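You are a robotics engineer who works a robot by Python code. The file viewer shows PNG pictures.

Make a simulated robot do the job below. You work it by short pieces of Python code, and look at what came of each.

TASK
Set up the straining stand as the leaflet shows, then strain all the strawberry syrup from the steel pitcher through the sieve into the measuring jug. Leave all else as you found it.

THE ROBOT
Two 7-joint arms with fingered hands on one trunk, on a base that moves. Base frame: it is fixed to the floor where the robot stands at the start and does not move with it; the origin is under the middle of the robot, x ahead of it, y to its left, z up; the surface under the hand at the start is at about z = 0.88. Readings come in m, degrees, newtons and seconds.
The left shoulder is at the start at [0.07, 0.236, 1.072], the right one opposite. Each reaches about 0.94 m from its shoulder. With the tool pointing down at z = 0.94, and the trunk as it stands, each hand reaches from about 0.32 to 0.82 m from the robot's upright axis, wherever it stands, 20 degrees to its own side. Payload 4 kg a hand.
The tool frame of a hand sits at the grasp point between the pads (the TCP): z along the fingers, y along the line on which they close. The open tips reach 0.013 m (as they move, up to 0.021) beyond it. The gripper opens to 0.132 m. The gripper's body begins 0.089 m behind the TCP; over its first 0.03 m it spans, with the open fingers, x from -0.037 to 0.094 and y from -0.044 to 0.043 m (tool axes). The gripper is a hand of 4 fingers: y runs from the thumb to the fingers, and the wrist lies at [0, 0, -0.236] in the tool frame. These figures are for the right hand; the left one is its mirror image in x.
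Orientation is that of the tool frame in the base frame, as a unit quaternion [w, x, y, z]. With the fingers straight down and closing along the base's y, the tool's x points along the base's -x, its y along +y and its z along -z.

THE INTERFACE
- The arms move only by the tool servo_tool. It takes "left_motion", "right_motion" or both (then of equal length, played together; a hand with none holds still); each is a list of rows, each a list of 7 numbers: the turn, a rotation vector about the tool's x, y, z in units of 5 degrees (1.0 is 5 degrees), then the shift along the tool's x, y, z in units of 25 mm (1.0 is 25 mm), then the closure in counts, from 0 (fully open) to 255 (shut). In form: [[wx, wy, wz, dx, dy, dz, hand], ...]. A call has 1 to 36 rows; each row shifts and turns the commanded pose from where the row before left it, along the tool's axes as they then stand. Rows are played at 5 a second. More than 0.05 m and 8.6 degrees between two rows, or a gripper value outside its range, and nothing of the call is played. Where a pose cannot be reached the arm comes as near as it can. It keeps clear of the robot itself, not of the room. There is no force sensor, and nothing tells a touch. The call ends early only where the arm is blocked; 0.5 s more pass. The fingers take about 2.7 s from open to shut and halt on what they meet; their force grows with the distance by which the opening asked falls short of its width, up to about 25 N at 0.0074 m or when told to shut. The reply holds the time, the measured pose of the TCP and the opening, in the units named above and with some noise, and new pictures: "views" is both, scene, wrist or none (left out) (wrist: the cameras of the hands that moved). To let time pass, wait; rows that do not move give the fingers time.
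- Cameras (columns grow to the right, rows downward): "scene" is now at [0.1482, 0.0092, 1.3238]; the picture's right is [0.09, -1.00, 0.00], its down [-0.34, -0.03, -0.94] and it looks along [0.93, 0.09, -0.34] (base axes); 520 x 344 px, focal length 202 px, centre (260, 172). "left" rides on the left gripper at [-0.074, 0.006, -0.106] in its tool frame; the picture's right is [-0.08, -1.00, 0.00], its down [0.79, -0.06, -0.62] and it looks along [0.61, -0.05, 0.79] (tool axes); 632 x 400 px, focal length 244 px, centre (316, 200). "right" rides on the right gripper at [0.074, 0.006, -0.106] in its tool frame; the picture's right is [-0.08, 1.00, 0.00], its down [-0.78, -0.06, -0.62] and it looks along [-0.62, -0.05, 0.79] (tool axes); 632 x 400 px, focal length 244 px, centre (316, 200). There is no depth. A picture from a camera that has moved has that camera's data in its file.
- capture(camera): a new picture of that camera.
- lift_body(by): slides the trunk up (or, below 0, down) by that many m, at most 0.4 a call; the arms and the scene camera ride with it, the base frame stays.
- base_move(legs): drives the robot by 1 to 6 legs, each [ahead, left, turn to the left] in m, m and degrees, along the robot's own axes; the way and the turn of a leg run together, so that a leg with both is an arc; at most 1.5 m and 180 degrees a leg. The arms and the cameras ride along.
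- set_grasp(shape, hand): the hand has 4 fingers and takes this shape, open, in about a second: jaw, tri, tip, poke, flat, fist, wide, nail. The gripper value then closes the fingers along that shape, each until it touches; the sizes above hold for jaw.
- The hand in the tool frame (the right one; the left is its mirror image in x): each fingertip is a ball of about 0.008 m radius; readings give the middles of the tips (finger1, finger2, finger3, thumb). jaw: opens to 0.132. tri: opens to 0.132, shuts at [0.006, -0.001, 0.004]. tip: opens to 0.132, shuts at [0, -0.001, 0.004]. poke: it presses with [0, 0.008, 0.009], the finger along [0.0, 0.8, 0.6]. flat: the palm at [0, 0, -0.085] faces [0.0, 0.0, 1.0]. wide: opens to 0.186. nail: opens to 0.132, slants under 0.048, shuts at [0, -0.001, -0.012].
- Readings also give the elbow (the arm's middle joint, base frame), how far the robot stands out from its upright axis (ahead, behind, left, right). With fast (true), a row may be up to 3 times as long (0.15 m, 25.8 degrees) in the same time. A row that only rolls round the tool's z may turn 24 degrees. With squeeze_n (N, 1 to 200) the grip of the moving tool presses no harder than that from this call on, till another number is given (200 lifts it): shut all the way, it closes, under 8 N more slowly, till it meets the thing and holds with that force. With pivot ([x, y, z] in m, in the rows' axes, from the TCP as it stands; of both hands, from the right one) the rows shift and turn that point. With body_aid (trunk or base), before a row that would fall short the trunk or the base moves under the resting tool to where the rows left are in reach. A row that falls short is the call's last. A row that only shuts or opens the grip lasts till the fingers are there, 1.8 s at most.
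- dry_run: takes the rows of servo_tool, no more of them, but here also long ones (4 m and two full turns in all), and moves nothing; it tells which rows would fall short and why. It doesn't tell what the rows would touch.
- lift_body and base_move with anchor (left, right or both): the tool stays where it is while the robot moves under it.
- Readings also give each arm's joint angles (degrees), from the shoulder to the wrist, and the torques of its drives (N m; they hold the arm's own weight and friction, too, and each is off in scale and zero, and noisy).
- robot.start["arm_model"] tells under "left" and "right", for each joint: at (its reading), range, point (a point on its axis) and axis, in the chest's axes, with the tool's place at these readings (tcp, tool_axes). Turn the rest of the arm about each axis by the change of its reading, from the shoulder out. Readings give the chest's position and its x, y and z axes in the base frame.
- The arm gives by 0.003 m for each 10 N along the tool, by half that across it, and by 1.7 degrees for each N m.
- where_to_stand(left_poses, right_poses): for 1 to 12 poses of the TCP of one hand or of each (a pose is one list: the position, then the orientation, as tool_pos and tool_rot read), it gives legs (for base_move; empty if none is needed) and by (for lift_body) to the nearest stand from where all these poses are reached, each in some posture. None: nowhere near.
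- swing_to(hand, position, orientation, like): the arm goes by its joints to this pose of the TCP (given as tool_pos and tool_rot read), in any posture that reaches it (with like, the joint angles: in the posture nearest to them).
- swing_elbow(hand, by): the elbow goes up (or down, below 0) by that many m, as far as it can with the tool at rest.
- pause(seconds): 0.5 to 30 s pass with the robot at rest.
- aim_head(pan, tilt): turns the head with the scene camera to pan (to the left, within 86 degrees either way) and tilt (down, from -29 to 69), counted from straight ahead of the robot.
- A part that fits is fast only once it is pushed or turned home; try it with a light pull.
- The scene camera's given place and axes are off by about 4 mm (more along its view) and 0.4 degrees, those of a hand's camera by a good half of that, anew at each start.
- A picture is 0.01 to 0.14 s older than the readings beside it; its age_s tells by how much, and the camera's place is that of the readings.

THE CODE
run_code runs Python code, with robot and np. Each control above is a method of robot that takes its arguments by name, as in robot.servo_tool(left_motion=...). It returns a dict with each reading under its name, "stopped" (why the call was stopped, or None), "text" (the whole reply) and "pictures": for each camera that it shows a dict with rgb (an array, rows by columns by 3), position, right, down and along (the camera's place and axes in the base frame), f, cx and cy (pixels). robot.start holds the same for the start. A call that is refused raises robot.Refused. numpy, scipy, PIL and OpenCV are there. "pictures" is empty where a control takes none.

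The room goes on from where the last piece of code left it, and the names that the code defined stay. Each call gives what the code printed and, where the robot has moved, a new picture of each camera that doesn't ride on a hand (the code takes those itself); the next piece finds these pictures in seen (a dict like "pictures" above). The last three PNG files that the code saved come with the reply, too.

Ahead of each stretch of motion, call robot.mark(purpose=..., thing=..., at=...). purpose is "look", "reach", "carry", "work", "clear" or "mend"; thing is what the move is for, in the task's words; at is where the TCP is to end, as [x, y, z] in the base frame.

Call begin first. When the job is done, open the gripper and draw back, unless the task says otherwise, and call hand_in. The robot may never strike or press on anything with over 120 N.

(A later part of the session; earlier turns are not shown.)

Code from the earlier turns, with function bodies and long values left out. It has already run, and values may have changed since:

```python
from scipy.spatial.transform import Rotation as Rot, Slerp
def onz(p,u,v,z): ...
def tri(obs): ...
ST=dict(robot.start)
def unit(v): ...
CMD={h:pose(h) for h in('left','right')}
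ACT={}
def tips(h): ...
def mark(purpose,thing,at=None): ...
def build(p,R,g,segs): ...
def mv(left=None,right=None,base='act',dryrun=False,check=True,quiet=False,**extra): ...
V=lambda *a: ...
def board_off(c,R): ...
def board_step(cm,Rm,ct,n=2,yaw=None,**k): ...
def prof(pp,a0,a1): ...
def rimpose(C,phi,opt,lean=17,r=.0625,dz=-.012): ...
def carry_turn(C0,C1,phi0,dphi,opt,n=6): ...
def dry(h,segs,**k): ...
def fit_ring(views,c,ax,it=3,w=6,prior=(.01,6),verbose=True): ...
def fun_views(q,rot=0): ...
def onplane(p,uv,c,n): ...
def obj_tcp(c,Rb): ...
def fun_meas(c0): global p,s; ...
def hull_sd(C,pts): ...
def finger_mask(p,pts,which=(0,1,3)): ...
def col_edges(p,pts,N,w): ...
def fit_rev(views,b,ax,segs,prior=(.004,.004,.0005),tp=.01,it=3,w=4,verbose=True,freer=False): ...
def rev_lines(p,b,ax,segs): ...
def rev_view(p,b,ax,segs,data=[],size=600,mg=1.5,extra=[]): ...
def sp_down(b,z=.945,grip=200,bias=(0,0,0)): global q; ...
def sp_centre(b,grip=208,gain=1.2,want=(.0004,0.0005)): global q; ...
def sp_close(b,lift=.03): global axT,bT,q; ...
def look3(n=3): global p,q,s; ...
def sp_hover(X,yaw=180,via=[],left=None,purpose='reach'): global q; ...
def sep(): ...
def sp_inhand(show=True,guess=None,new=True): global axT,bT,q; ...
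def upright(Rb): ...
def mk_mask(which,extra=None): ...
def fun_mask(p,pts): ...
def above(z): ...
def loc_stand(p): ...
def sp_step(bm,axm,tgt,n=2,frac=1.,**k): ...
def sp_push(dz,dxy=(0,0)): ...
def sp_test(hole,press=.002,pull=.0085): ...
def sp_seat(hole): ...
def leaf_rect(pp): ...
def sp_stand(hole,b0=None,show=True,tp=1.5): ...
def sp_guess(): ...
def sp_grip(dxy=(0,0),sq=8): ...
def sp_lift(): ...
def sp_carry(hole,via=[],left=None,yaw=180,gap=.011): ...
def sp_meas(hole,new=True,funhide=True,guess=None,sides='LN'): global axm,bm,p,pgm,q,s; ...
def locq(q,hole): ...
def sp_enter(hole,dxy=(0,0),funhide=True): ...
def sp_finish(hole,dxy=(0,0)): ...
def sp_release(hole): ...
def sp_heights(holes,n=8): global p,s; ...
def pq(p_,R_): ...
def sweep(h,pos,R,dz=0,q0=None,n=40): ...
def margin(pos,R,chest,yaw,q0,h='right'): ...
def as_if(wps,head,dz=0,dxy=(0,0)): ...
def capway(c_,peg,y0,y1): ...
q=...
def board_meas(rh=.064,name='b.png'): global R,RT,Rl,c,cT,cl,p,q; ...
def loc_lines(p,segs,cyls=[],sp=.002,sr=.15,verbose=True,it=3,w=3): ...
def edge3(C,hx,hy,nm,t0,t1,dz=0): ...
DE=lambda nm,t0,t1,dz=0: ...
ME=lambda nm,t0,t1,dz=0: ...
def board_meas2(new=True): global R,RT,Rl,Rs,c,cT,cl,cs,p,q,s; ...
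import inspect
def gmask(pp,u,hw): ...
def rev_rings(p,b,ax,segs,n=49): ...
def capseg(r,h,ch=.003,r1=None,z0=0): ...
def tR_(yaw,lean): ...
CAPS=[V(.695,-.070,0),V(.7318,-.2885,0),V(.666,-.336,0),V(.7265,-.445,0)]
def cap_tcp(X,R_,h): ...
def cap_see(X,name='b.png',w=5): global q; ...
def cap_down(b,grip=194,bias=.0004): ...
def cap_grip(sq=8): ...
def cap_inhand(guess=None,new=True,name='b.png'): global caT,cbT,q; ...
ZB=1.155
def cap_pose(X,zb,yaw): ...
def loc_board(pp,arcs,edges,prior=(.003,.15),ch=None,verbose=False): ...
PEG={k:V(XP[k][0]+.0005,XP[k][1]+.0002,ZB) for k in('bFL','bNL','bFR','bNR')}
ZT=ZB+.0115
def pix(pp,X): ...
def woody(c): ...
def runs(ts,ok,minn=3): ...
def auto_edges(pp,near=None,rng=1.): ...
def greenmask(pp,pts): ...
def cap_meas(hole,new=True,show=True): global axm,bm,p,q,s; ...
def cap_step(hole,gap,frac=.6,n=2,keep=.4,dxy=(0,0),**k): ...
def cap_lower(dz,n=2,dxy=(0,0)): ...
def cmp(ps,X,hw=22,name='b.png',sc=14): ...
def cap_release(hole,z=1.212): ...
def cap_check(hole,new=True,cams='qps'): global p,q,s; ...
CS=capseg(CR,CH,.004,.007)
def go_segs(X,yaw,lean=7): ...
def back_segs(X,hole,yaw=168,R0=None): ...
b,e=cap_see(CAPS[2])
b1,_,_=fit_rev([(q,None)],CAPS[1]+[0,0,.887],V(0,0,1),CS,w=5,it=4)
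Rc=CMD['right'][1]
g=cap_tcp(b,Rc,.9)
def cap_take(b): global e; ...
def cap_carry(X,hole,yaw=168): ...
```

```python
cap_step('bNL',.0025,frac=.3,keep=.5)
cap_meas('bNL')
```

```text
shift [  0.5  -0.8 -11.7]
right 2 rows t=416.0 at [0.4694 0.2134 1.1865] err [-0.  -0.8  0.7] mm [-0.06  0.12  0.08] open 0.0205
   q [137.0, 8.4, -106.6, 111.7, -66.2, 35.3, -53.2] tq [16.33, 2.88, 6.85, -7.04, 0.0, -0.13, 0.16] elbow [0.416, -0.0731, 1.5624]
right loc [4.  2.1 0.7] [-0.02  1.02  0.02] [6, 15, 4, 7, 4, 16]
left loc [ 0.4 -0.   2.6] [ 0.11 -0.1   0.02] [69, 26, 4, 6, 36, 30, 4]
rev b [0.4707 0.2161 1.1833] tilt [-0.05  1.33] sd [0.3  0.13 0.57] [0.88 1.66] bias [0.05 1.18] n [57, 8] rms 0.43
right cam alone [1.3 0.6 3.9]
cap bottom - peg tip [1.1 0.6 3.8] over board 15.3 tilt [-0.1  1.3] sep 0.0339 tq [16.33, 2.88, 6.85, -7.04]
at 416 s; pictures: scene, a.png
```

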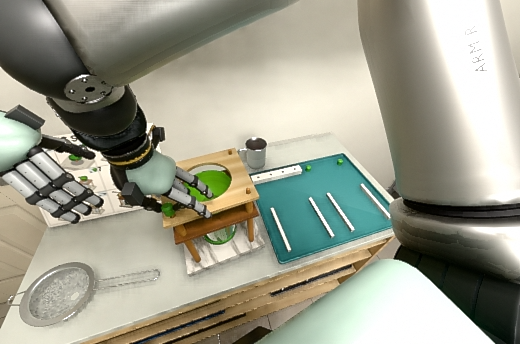

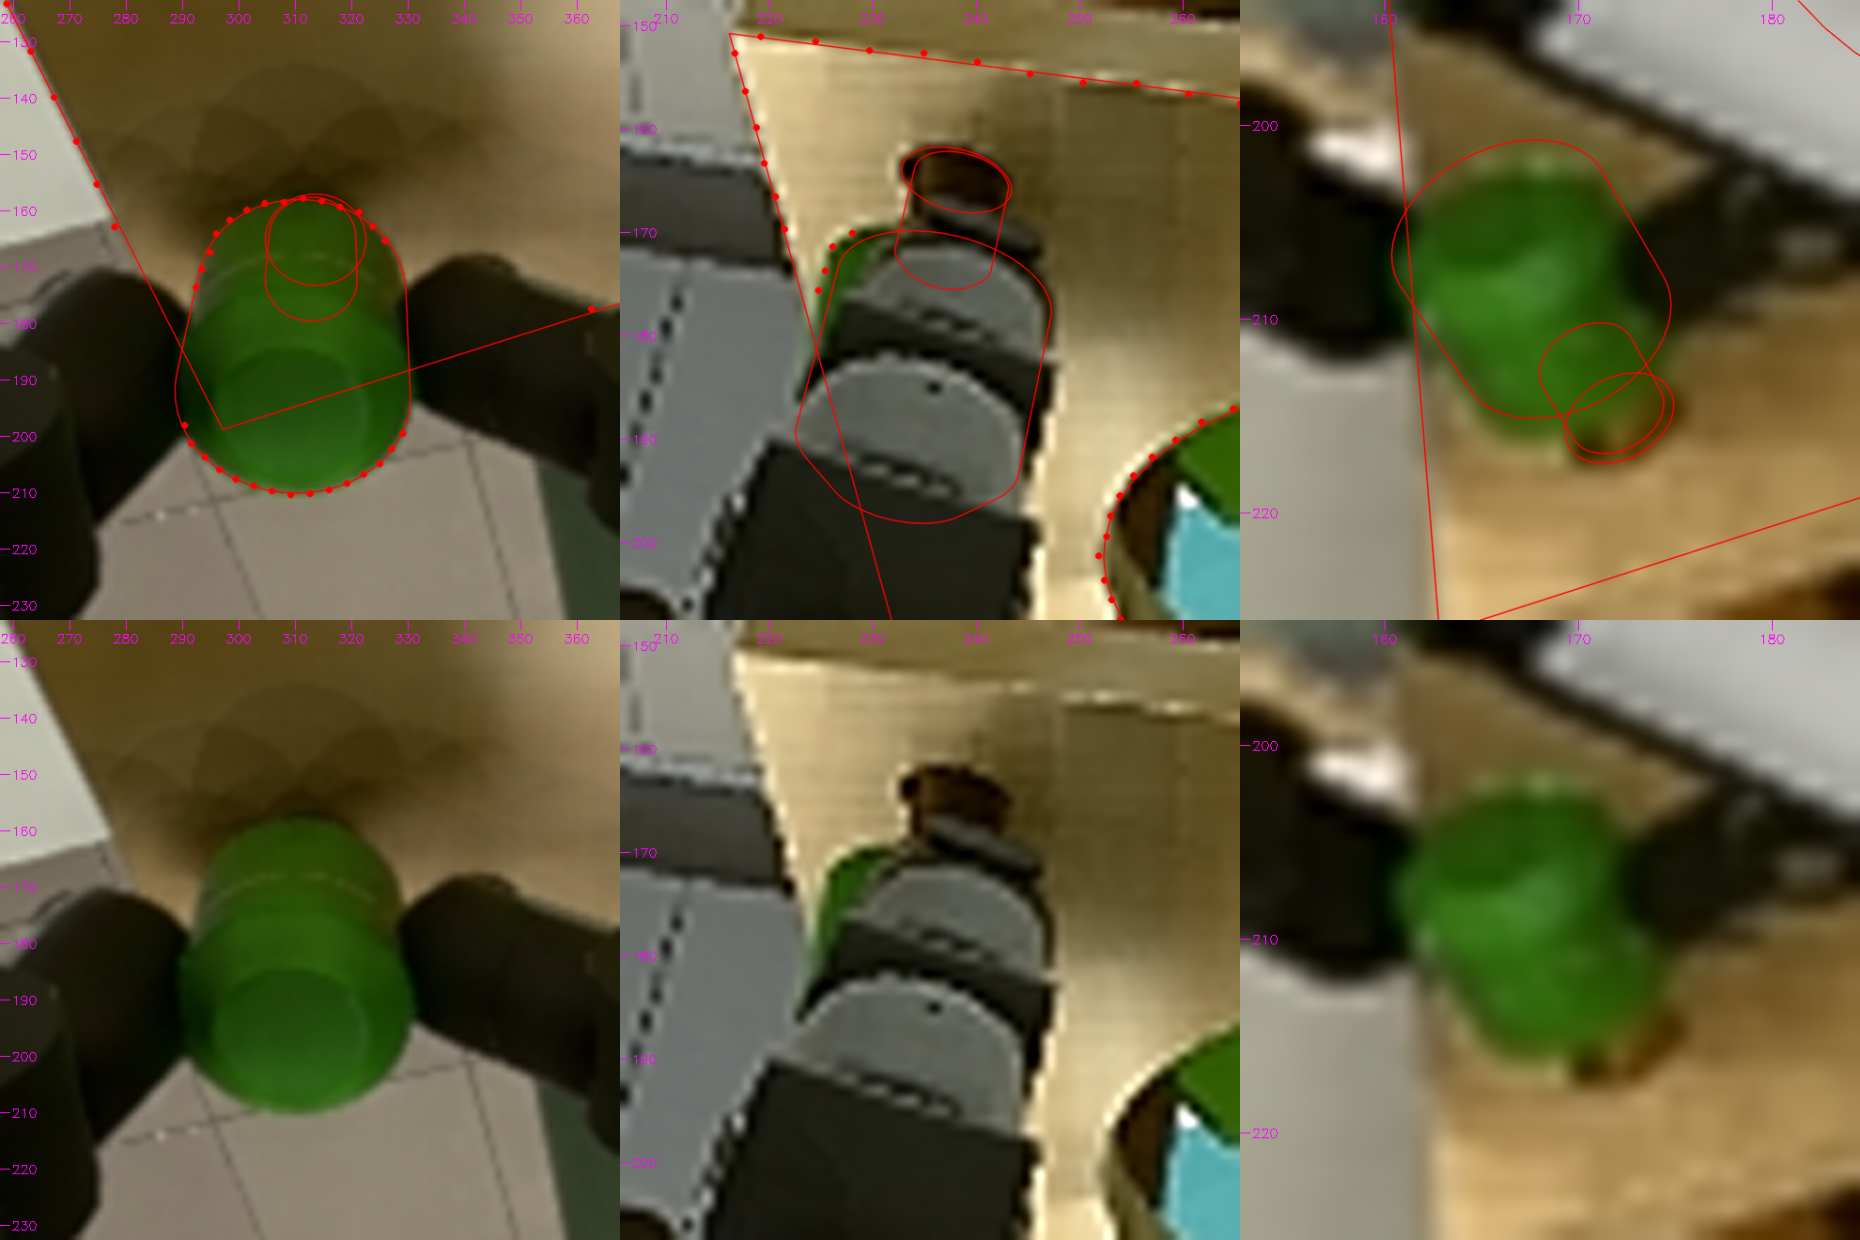

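```python
def cap_seat(hole,dxy=(0,0)):
    gap=bm[2]-ZT; t0=ST['right_joint torques'][0]
    cap_lower(gap+.0055,dxy=dxy); cap_meas(hole)
    if bm[2]>ZT-.003: print('not entered'); return False
    ez=ACT['right'][0][2]-CMD['right'][0][2]
    cap_lower(bm[2]-ZB+.003+min(0,ez)); cap_meas(hole); tips('right'); return True
ok=cap_seat('bNL',(-.0002,-.0004))
```

```text
right 2 rows t=416.9 at [0.4698 0.2131 1.1779] err [ 0.7 -0.7  1.4] mm [-0.04  0.03  0.03] open 0.0203
   q [136.8, 8.2, -107.8, 112.5, -64.6, 34.3, -52.3] tq [16.63, 3.34, 6.84, -7.25, 0.02, -0.01, 0.02] elbow [0.4177, -0.0722, 1.5605]
right loc [3.6 1.4 0.4] [-0.01  1.1   0.14] [6, 14, 3, 8, 12]
left loc [0.7 0.  3. ] [ 0.14 -0.03  0.02] [69, 26, 4, 6, 4, 26, 28, 4]
rev b [0.4703 0.2151 1.1736] tilt [ 1.68 -0.01] sd [0.31 0.13 0.68] [0.87 2.38] bias [0.51 0.25] n [56, 8] rms 0.52
right cam alone [ 1.1 -0.3 -4.9]
cap bottom - peg tip [ 0.3 -0.1 -5.8] over board 5.7 tilt [ 1.7 -0. ] sep 0.0339 tq [16.63, 3.34, 6.84, -7.25]
right 2 rows t=417.6 at [0.4714 0.2134 1.1708] err [ 2.3 -0.5  3. ] mm [0.05 0.04 0.03] open 0.0208
   q [136.0, 8.1, -108.1, 112.7, -64.3, 33.3, -52.1] tq [14.09, 2.63, 5.23, -6.18, 0.11, -0.13, 0.03] elbow [0.4248, -0.0709, 1.5567]
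right loc [2.4 1.3 1.2] [-0.    1.12  0.15] [5, 14, 4, 7, 11]
left loc [ 1.  -1.4  0.4] [ 0.01 -0.09  0.14] [69, 26, 4, 6, 4, 27, 28, 3]
rev b [0.473  0.2174 1.1698] tilt [-3.97  8.62] sd [0.94 0.39 1.55] [1.53 2.47] bias [0.07 0.  ] n [27] rms 1.91
right cam alone [  3.7   0.8 -11.1]
cap bottom - peg tip [ 4.3  0.3 -9.5] over board 2.0 tilt [-4.   8.6] sep 0.0339 tq [14.09, 2.63, 5.23, -6.18]
right tip open 0.0208 [[0.0229, 0.0801, 0.003], [-0.0006, 0.0149, 0.004], [-0.0222, 0.0796, 0.0043], [0.0001, -0.019, 0.003]]
at 418 s; pictures: scene, a.png
```

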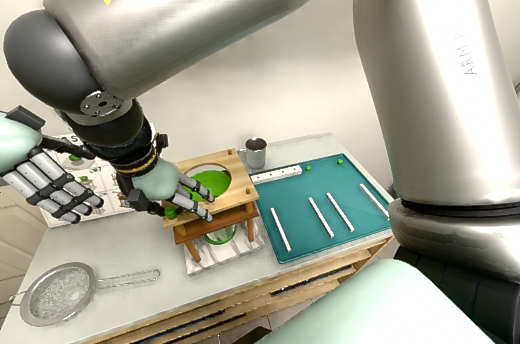

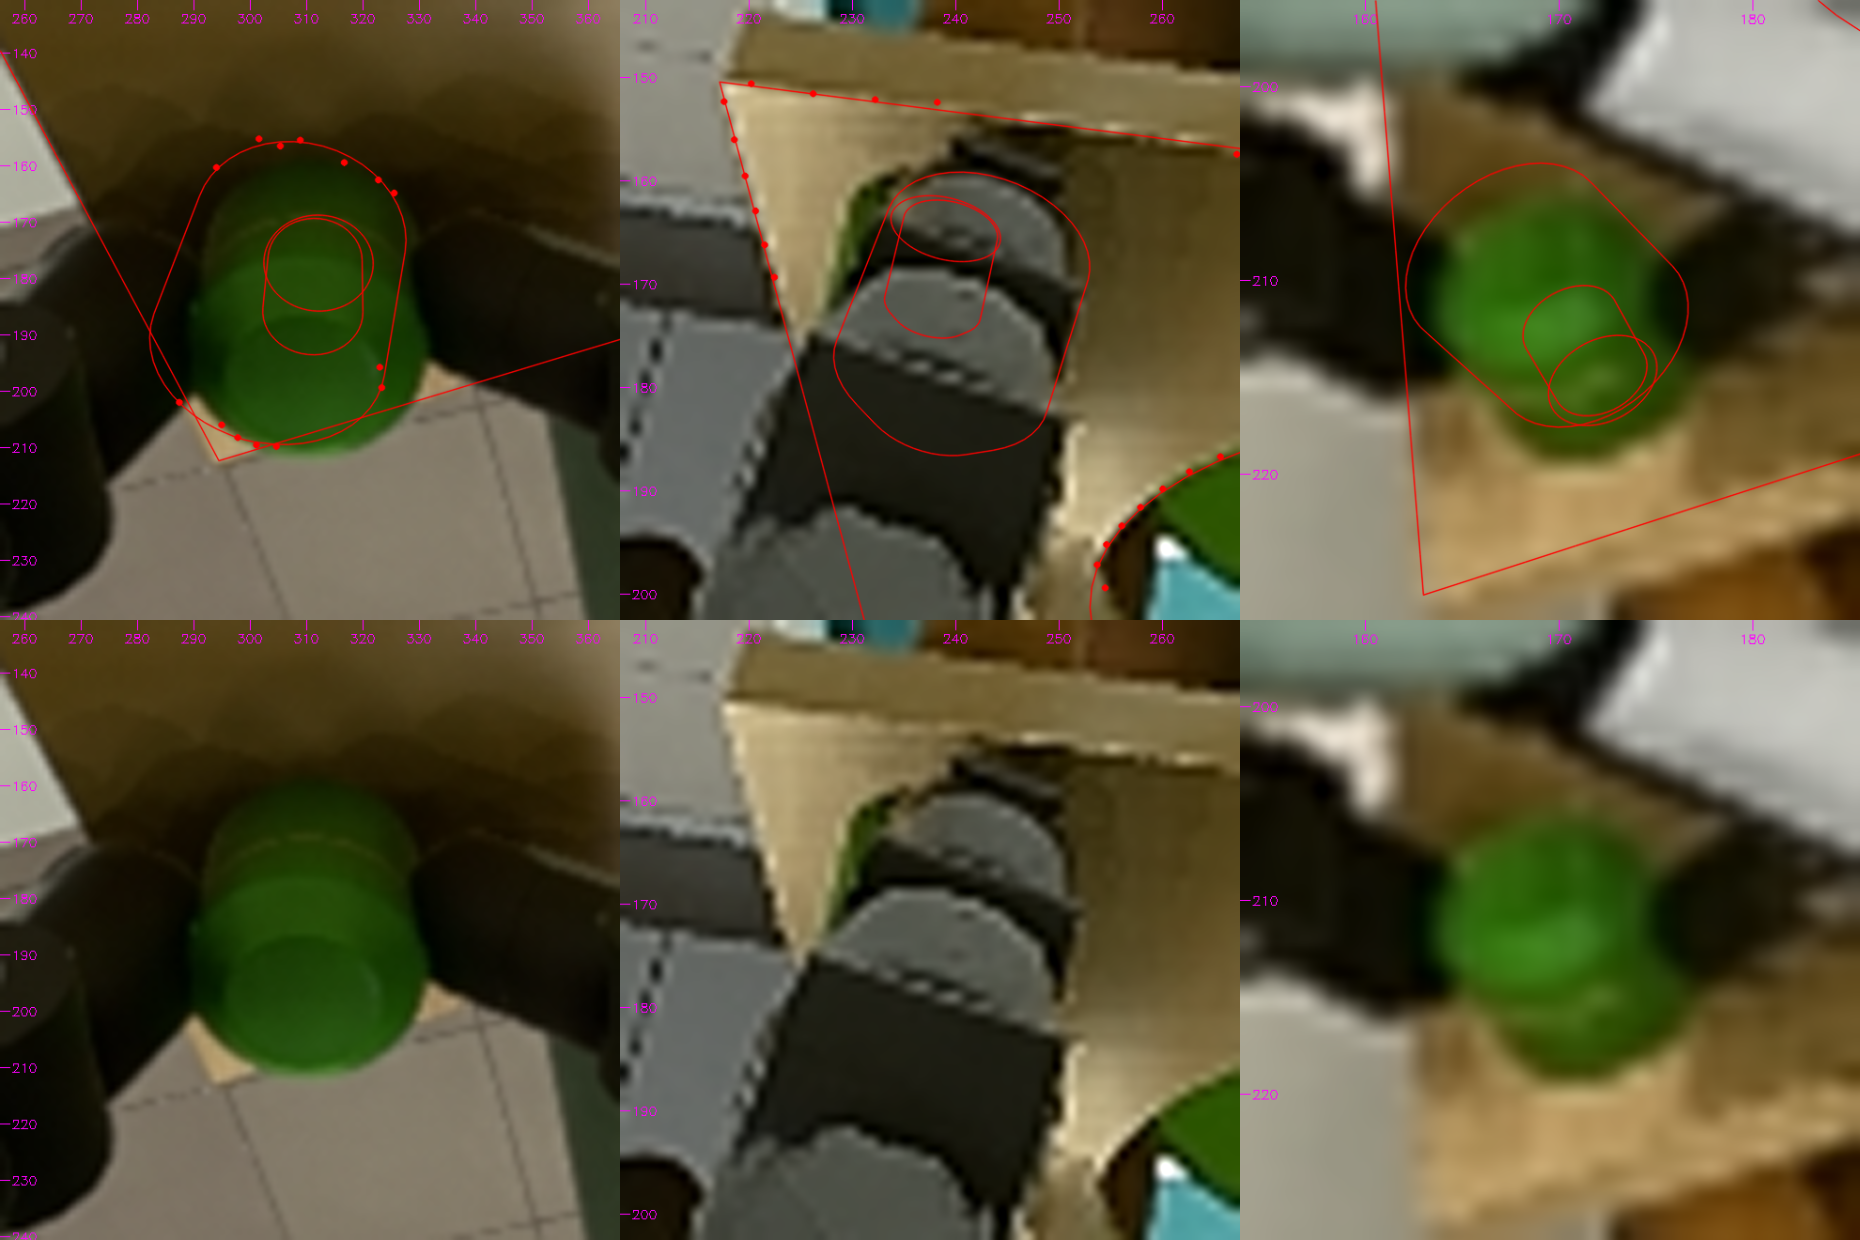

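```python
cap_release('bNL'); cap_check('bNL')
sg,hov,Rc=go_segs(CAPS[1],135)
print(dry('right',sg+[[(cap_tcp(CAPS[1],Rc,.9),)]]))
for t in ([.023,.1,-.01],[.023,.08,.004],[-.023,.08,.004],[0,-.025,.003],[0,-.033,-.003]): print(cap_tcp(CAPS[1],Rc,.9)+Rc@V(*t))
```

```text
right 5 rows t=419.8 at [0.4695 0.2137 1.2142] err [ 0.3 -0.1  2.2] mm [-0.01  0.15  0.05] open 0.0379
   q [139.9, 8.7, -106.2, 110.0, -67.0, 39.0, -54.9] tq [15.48, 2.83, 6.03, -8.27, -0.05, 0.0, 0.01] elbow [0.4061, -0.0753, 1.5743]
right tip open 0.0379 [[0.0223, 0.0998, -0.0103], [0.0006, 0.0277, 0.0045], [-0.023, 0.1026, -0.0135], [0.0001, -0.0294, 0.0038]]
right loc [ 2.5  1.5 -0.3] [-0.02  0.57 -0.02] [9, 16, 21, 5, 18]
left loc [-0.7 -1.8  1.5] [ 0.06 -0.12  0.15] [68, 26, 4, 7, 36, 4, 25, 4]
scene loc [ 1.4 -0.1  0.8] [-0.    0.06  0.  ] [28, 4, 27, 15, 4, 12, 35]
rev b [0.4702 0.215  1.1555] tilt [-0.13  0.66] sd [0.16 0.14 0.15] [0.6  0.78] bias [ 0.13 -0.03 -0.1 ] n [84, 78, 41] rms 0.69
bNL cap bottom - seat [ 0.6 -0.2  0.5]
(19, 'every row is in reach')
[ 0.676  -0.3758  0.9169]
[ 0.6913 -0.3629  0.903 ]
[ 0.659  -0.3306  0.8974]
[ 0.7493 -0.2724  0.9012]
[ 0.7545 -0.2662  0.9071]
at 420 s; pictures: scene, a.png
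```

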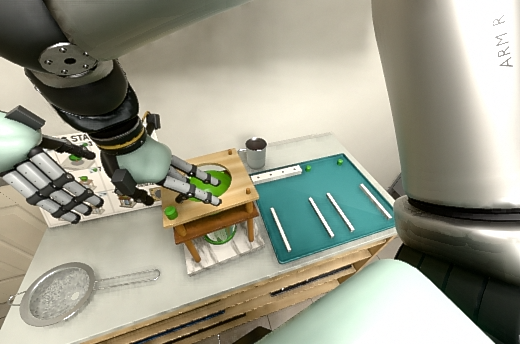

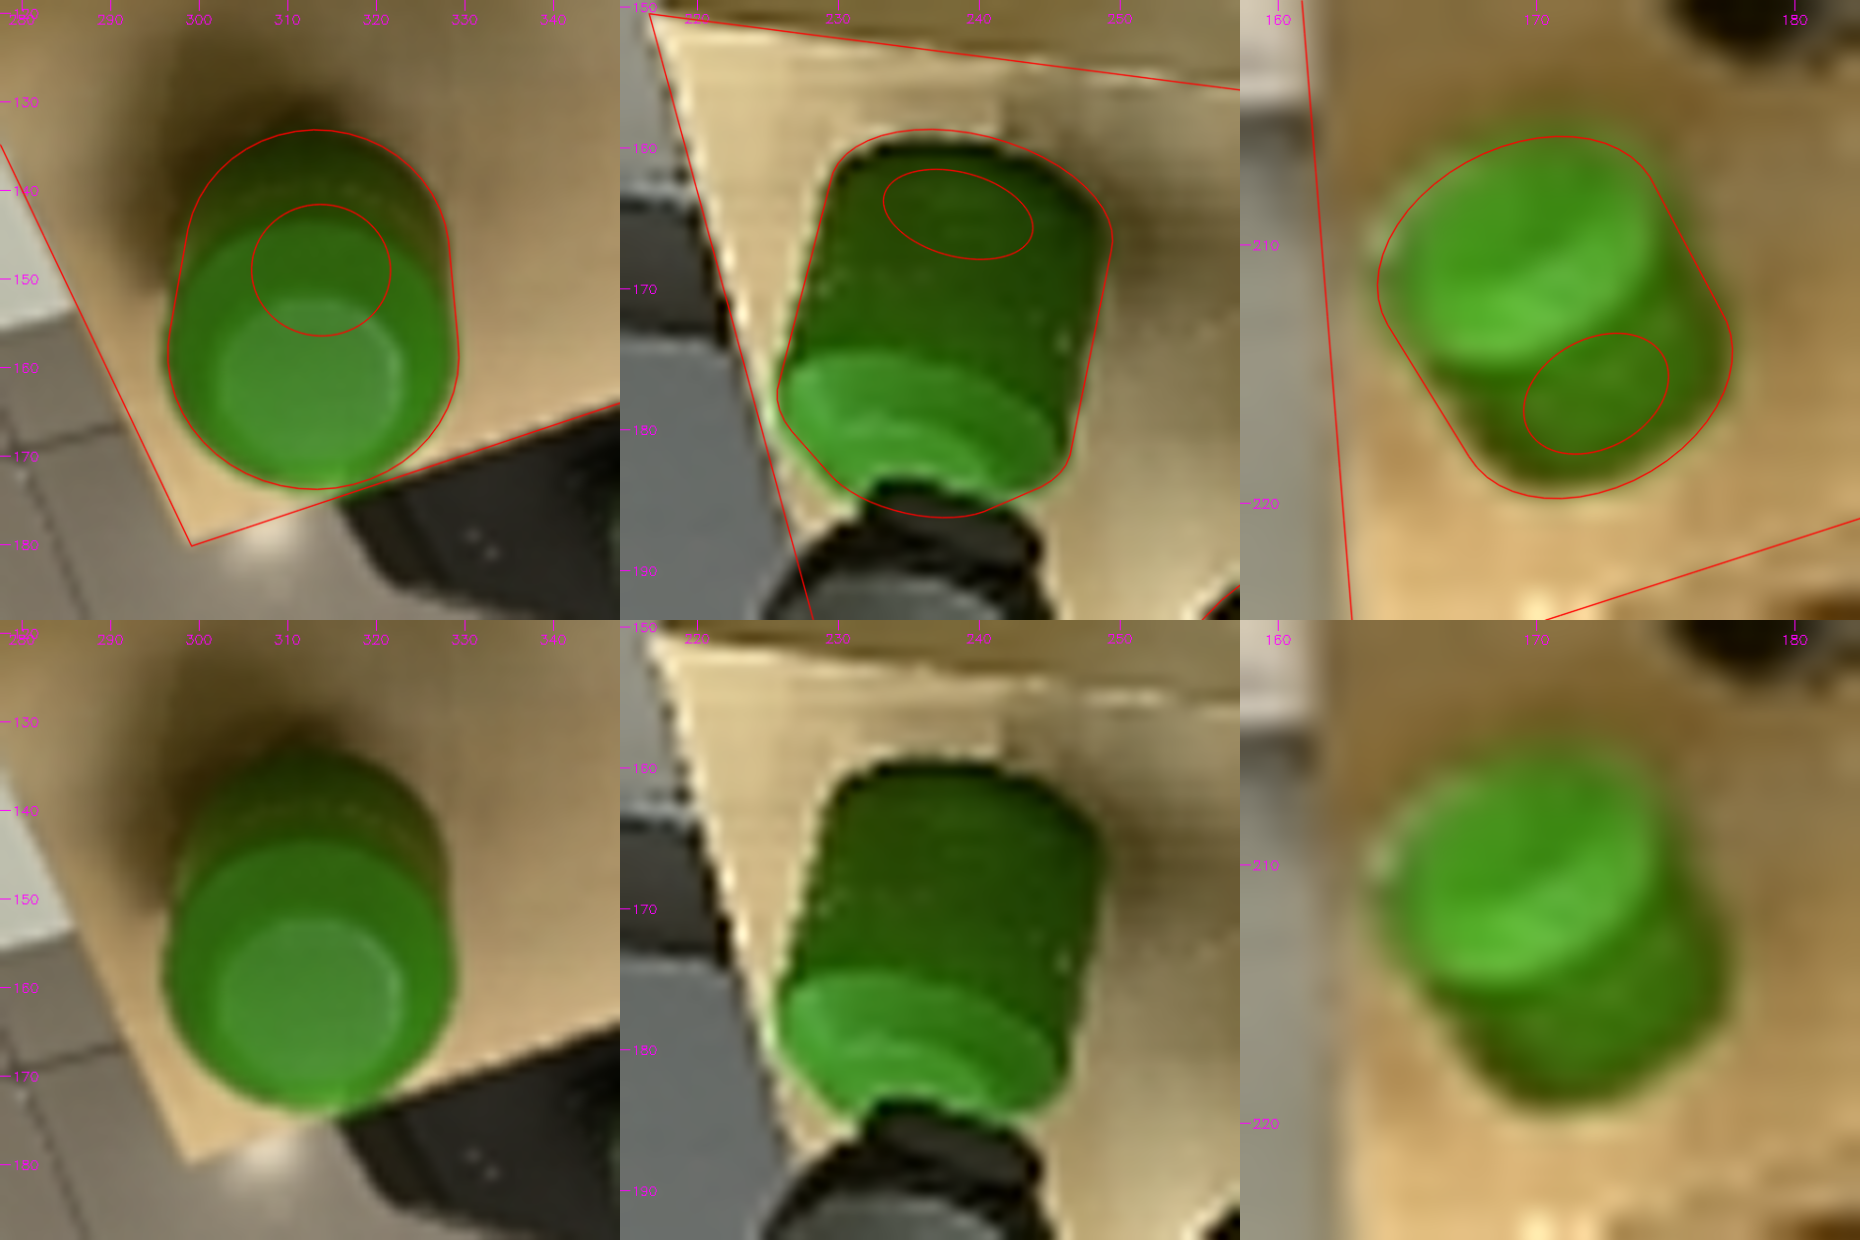

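```python
sg,hov,Rc=go_segs(CAPS[1],131)
mark('reach','green cap',hov)
mv(right=sg,base='cmd',squeeze_n=200); tips('right')
b,e=cap_see(CAPS[1])
b3,_,_=fit_rev([(q,None)],CAPS[3]+[0,0,.887],V(0,0,1),CS,w=5,it=4) if pix(q,CAPS[3]+[0,0,.9]) is not None else (None,0,0)
```

```text
right 17 rows t=424.3 at [ 0.7332 -0.2876  0.9386] err [ 1.8  2.2 -0.6] mm [ 0.07  0.14 -0.19] open 0.0389
   q [103.2, 53.8, -127.0, 70.5, -65.7, 9.1, -102.3] tq [20.75, -2.06, 7.79, -3.58, 0.06, -0.17, 0.11] elbow [0.4403, -0.3182, 1.3489]
right tip open 0.0389 [[0.0223, 0.0998, -0.0103], [0.0006, 0.0277, 0.0045], [-0.0232, 0.1038, -0.0124], [0.0001, -0.0294, 0.0038]]
rev b [ 0.7328 -0.2892  0.887 ] tilt [-0. -0.] sd [0.15 0.19 0.5 ] [0.01 0.01] bias [-0.3] n [86] rms 0.6
cap waist in tool [-3.7  1.4 38.5]
at 424 s; pictures: scene, b.png
```

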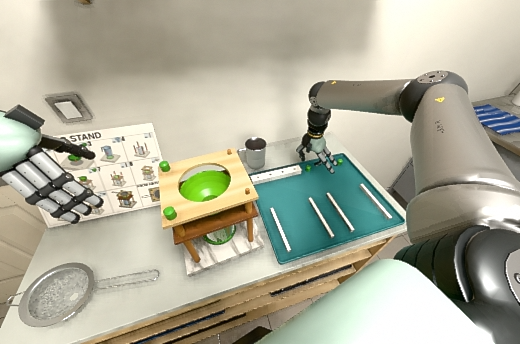

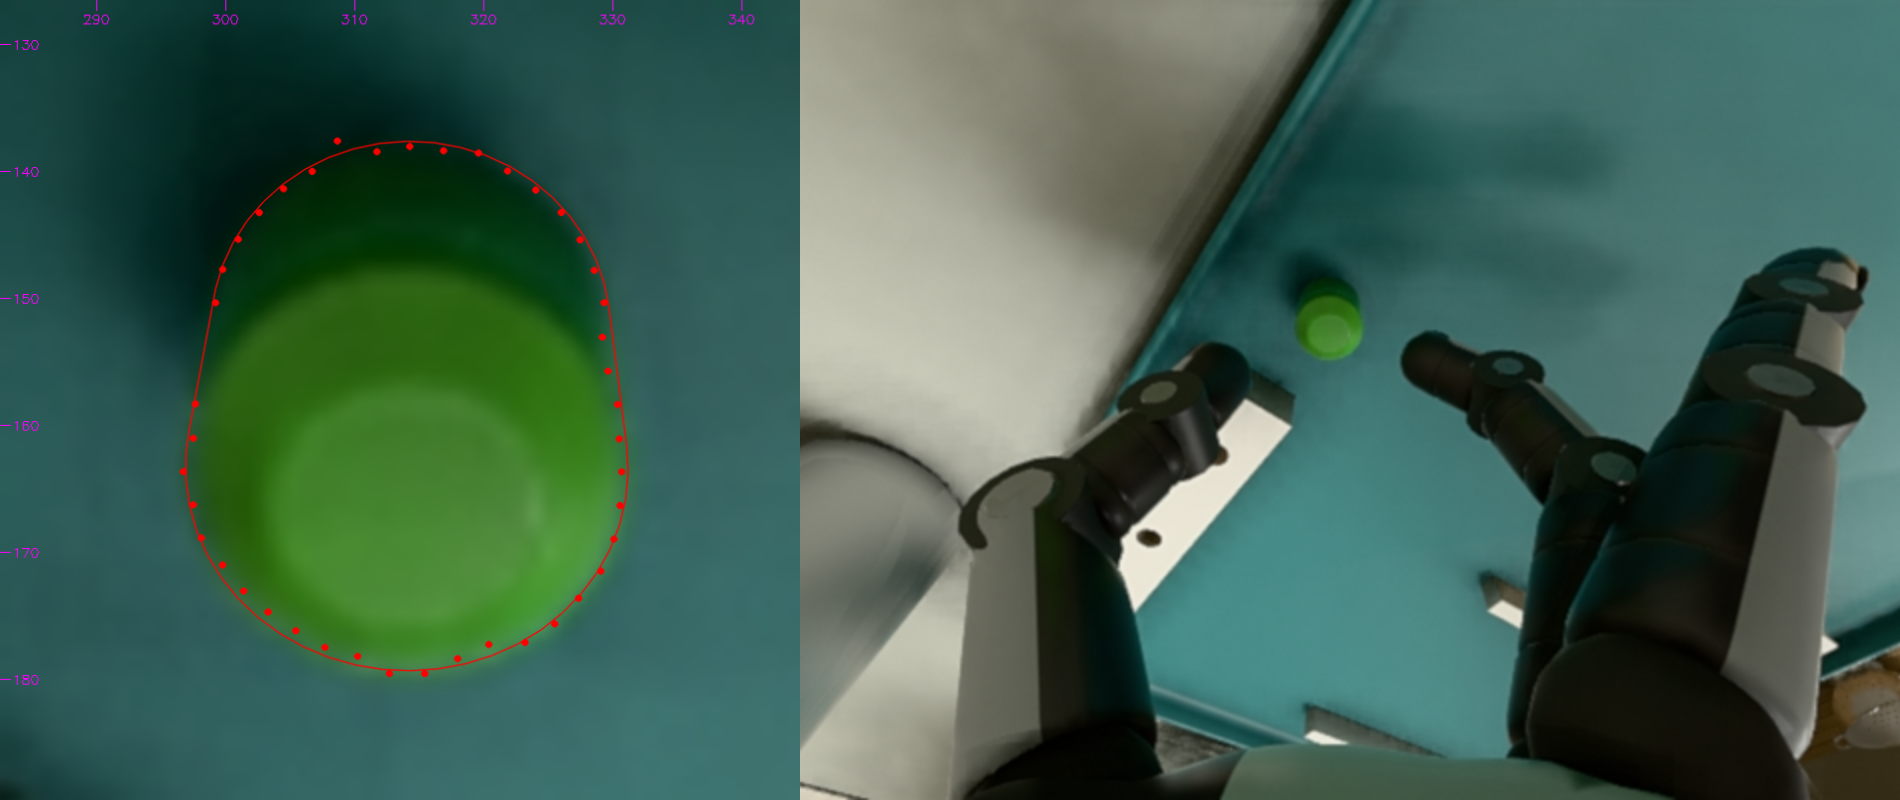

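```python
def cap_down(b,grip=192,bias=.0004):
    Rc=CMD['right'][1]; g=cap_tcp(b-Rc[:,0]*bias,Rc,.900); off=(ACT['right'][0]-CMD['right'][0])*.5+V(.0003,.0004,0); off[2]=-.0005
    mark('reach','green cap',g)
    mv(right=[([(g-off,None,grip)],dict(n=3))],base='cmd'); tips('right')
    return cap_see(b,w=4)
ok=cap_take(b)
```

```text
right 3 rows t=425.4 at [ 0.7316 -0.2885  0.904 ] err [ 0.7  1.5 -0.7] mm [ 0.22  0.23 -0.11] open 0.0302
   q [98.5, 53.0, -126.9, 68.6, -61.8, 8.6, -102.1] tq [20.94, -1.12, 7.51, -3.7, 0.03, -0.21, 0.14] elbow [0.4477, -0.3119, 1.3282]
right tip open 0.0302 [[0.0229, 0.0974, -0.0082], [-0.0002, 0.0234, 0.0055], [-0.0225, 0.1003, -0.0115], [0.0003, -0.0256, 0.0043]]
rev b [ 0.7322 -0.2883  0.8869] tilt [-0. -0.] sd [0.17 0.24 0.5 ] [0.01 0.01] bias [-0.2] n [78] rms 0.71
cap waist in tool [-0.2 -0.6  4. ]
right 4 rows t=427.5 at [ 0.7316 -0.2894  0.9044] err [ 0.7  0.6 -0.2] mm [ 0.12  0.18 -0.15] open 0.0183
   q [98.6, 53.1, -126.9, 68.8, -61.8, 8.5, -102.1] tq [20.11, -1.51, 7.32, -3.83, 0.07, -0.09, 0.08] elbow [0.4468, -0.31, 1.3305]
right tip open 0.0183 [[0.0234, 0.09, -0.0019], [0.0006, 0.0161, 0.0055], [-0.0222, 0.0894, -0.0031], [0.0001, -0.0187, 0.0022]]
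sep 0.03495969107414995
right 3 rows t=428.5 at [ 0.7313 -0.2899  0.9285] err [ 0.5  0.  -0.2] mm [ 0.18  0.2  -0.22] open 0.0183
   q [101.7, 54.2, -126.5, 70.4, -64.9, 8.5, -102.6] tq [20.29, -2.27, 7.51, -4.04, 0.07, -0.03, 0.0] elbow [0.4438, -0.3181, 1.3402]
right tip open 0.0183 [[0.0232, 0.0904, -0.0032], [0.0006, 0.0161, 0.0055], [-0.0226, 0.0878, -0.0019], [0.0001, -0.0187, 0.0022]]
rev b [ 0.7324 -0.2912  0.924 ] tilt [ 5.97 -5.24] sd [0.43 0.7  1.35] [1.83 1.18] bias [-0.06] n [53] rms 0.72
waist in tool [1.1 0.  4.7] axis in tool [14.5 -1.1] world tilt [ 6.  -5.2] sep 0.035
at 429 s; pictures: scene, b.png
```

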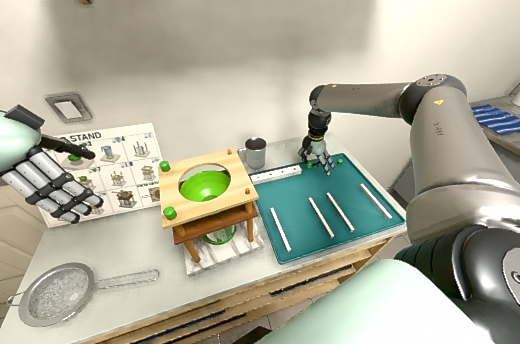

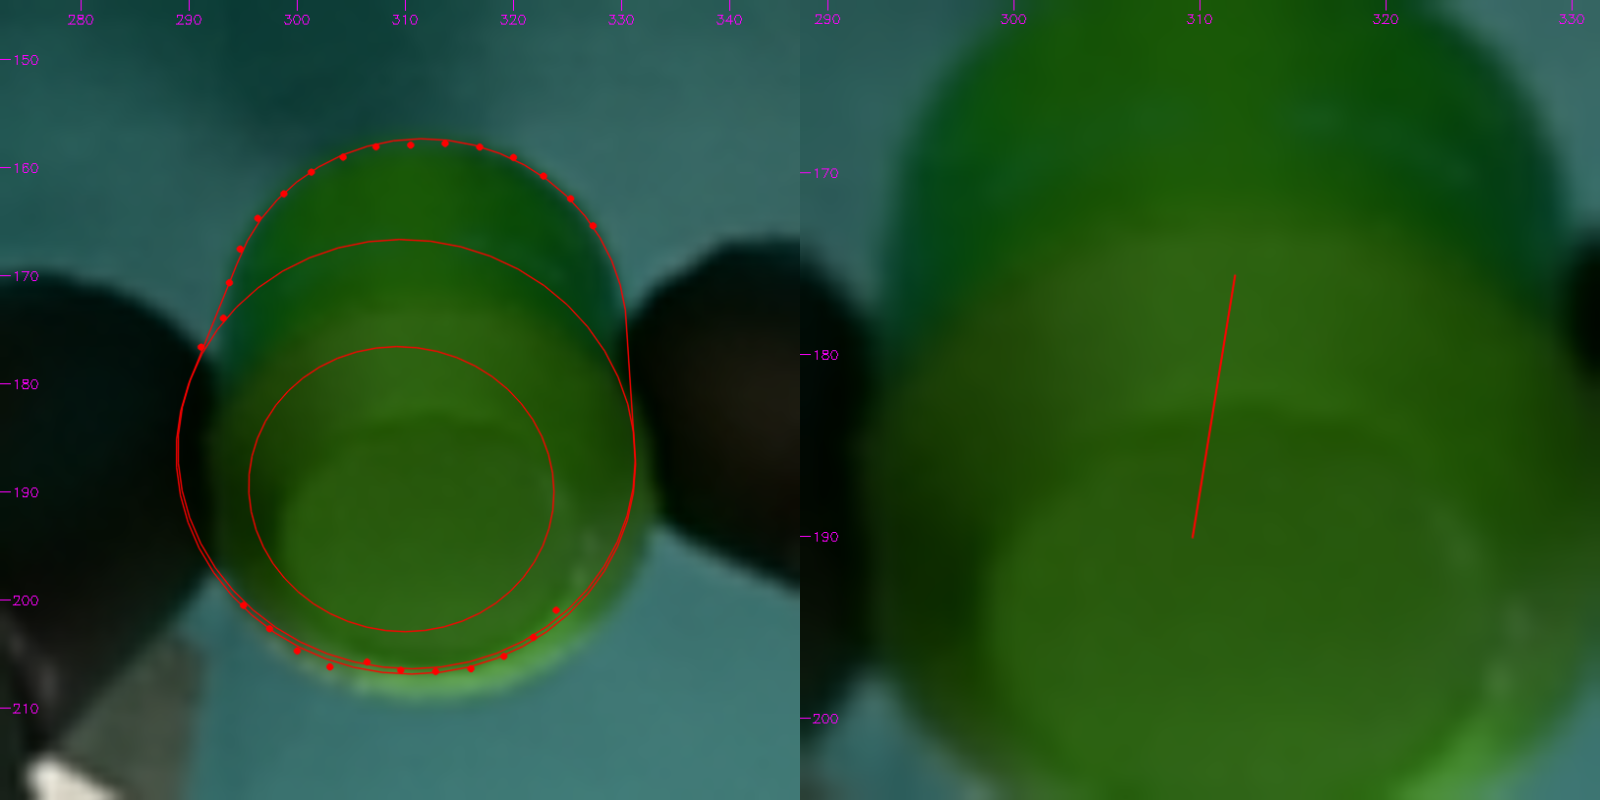

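```python
caT=unit(V(np.sin(np.radians(5.5)),0,-1)); cbT=V(.0002,.0005,.004)
def back_segs(X,hole,yaw=168,R0=None):
    t1,R1=cap_pose(PEG[hole],ZT+.014,yaw); R0=CMD['right'][1] if R0 is None else R0
    Rm=Slerp([0,1],Rot.from_matrix([R0,R1]))([.4,.9]).as_matrix()
    return [([(V((X[0]+t1[0]+.04)/2,(X[1]-.1)/2-.02,1.07),Rm[0]),(V(t1[0]+.012,-.035,1.222),Rm[1]),(V(t1[0]+.002,t1[1]-.012,1.216),R1),(t1,R1)],dict(v=.045,rad=.05))],t1
sb,t1=back_segs(CAPS[1],'bFR',158)
for x in build(*CMD['right'],255,sb): print(x[0].round(3),end=' ')
cap_carry(CAPS[1],'bFR',158)
```

```text
[ 0.727 -0.28   0.948] [ 0.719 -0.26   0.986] [ 0.711 -0.239  1.024] [ 0.703 -0.217  1.06 ] [ 0.694 -0.189  1.092] [ 0.683 -0.156  1.119] [ 0.673 -0.124  1.147] [ 0.662 -0.091  1.175] [ 0.652 -0.059  1.202] [ 0.643 -0.022  1.218] [0.637 0.02  1.218] [0.634 0.05  1.21 ] [0.632 0.058 1.197] right 13 rows t=431.6 at [0.6328 0.0591 1.1996] err [0.6 0.9 2.1] mm [0.14 0.15 0.07] open 0.0177
   q [136.9, 23.8, -124.2, 98.3, -73.1, 34.4, -80.1] tq [18.61, -0.26, 7.42, -6.91, 0.11, -0.13, 0.15] elbow [0.4268, -0.1661, 1.539]
right tip open 0.0177 [[0.0232, 0.0904, -0.0032], [0.0006, 0.0161, 0.0055], [-0.0233, 0.0916, -0.0044], [-0.0001, -0.0182, 0.0032]]
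right loc [-2.7  1.2 -3.2] [ 0.03  0.01 -0.03] [15, 4, 22, 2, 7]
left loc [-0.8 -1.9  1.7] [ 0.14 -0.19  0.07] [9, 4, 45, 26, 4, 24, 6, 36, 4, 4, 4, 4, 5, 8]
rev b [0.6309 0.0592 1.193 ] tilt [ 2.41 -4.15] sd [0.18 0.11 0.18] [1.01 2.18] bias [-0.21 -0.1 ] n [57, 37] rms 1.09
right cam alone [-2.3  2.6 12.8]
cap bottom - peg tip [-2.2  2.5 13.5] over board 25.0 tilt [ 2.4 -4.2] sep 0.0344 tq [18.61, -0.26, 7.42, -6.91]
at 432 s; pictures: scene, a.png
```

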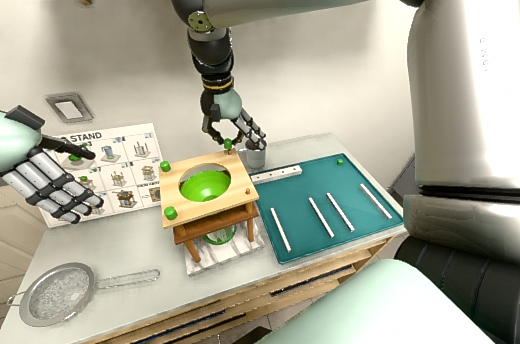

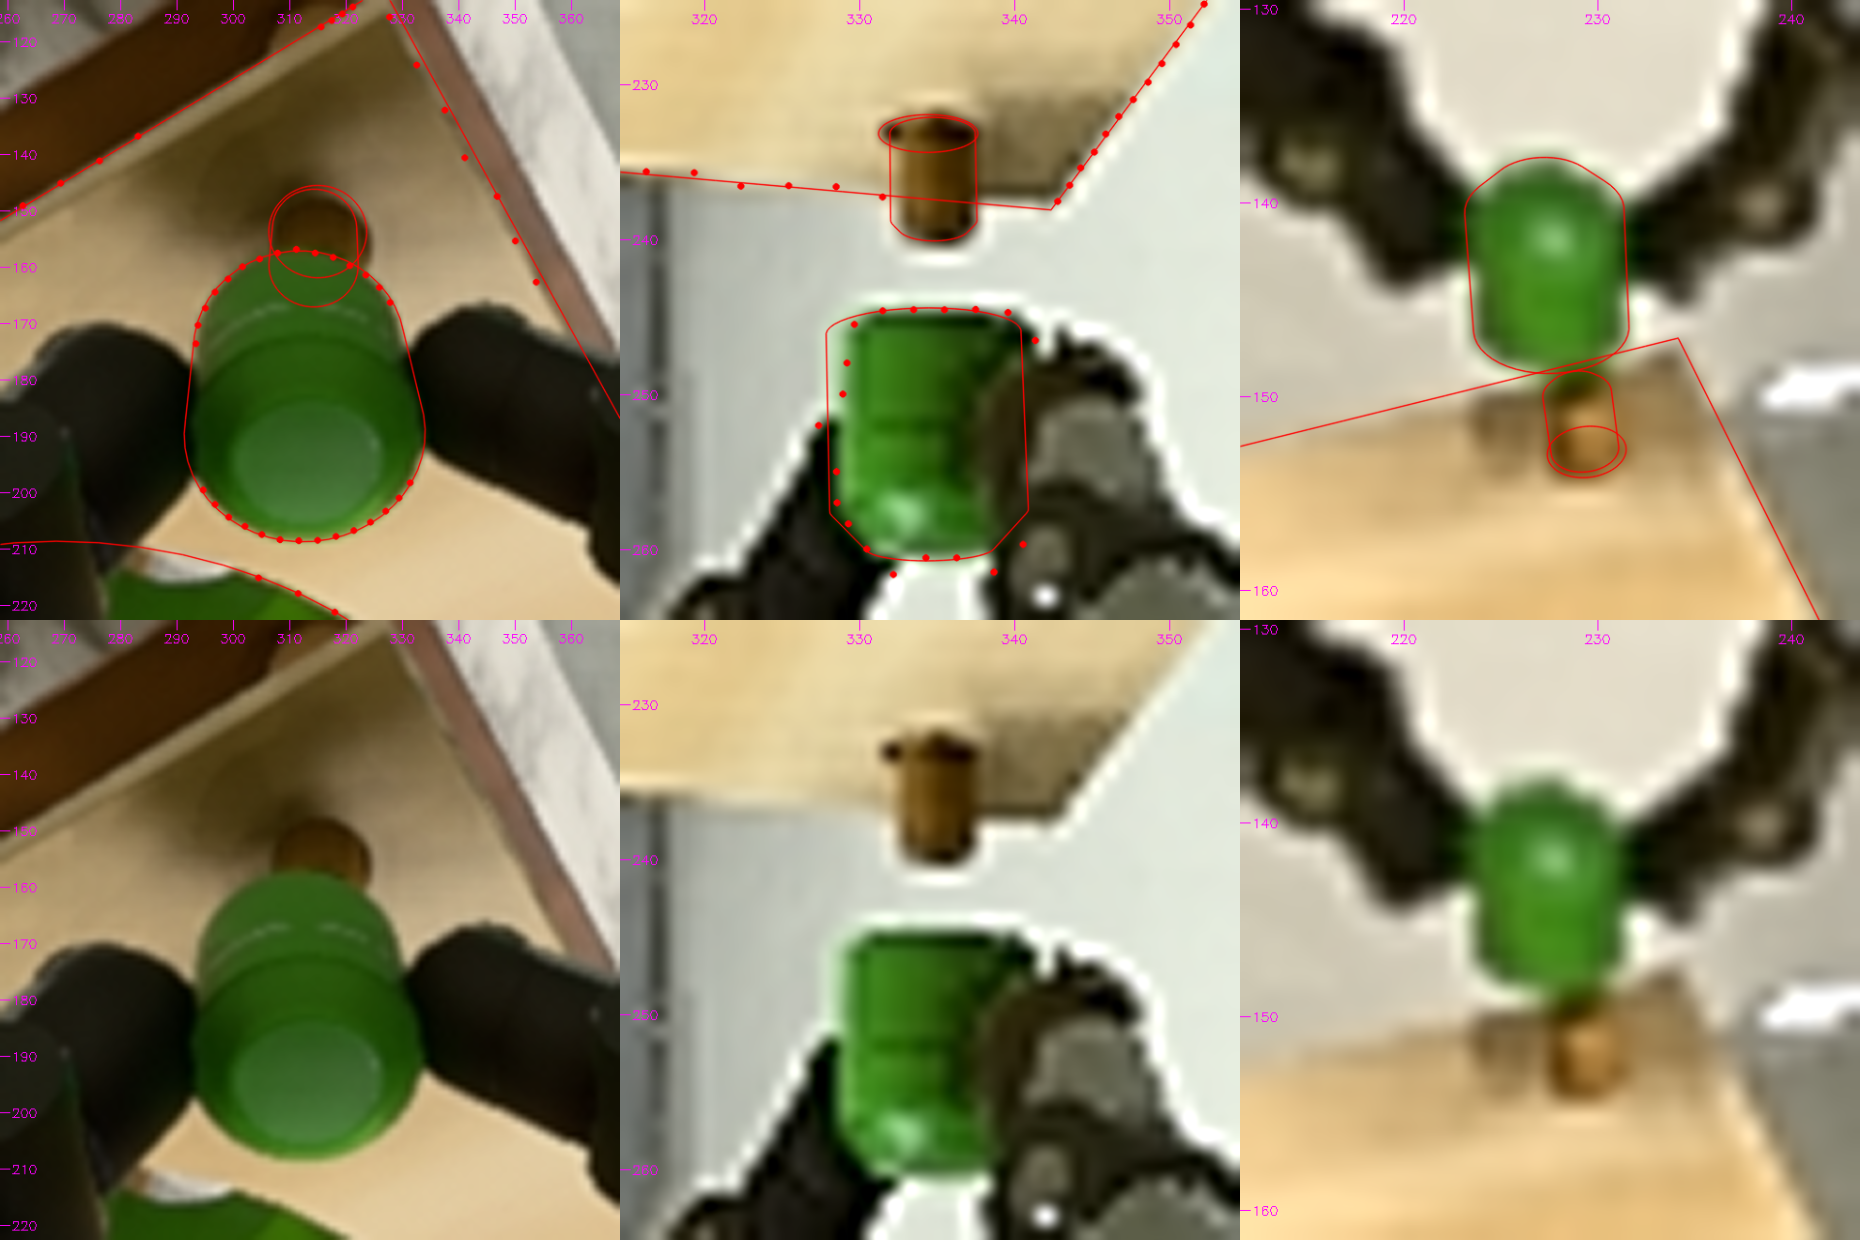

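```python
_ae=auto_edges
SKIP={'right':['F']}
def auto_edges(pp,near=None,rng=1.):
    a,e=_ae(pp,near,rng); return a,[x for x in e if x[0] not in SKIP.get(pp['cam'],[])]
cap_meas('bFR',new=False)
```

```text
right loc [1.  0.3 0.8] [-0.   -0.01 -0.05] [16, 3, 7]
left loc [-0.8 -1.9  1.7] [ 0.14 -0.19  0.07] [9, 4, 45, 26, 4, 24, 6, 36, 4, 4, 4, 4, 5, 8]
rev b [0.6326 0.0593 1.1934] tilt [-1.89 -2.66] sd [0.16 0.1  0.22] [0.83 1.58] bias [0.02 0.16] n [57, 38] rms 0.68
right cam alone [ 1.5  1.7 16.8]
cap bottom - peg tip [ 0.4  2.3 13.9] over board 25.4 tilt [-1.9 -2.7] sep 0.0344 tq [18.61, -0.26, 7.42, -6.91]
at 432 s; pictures: a.png
```

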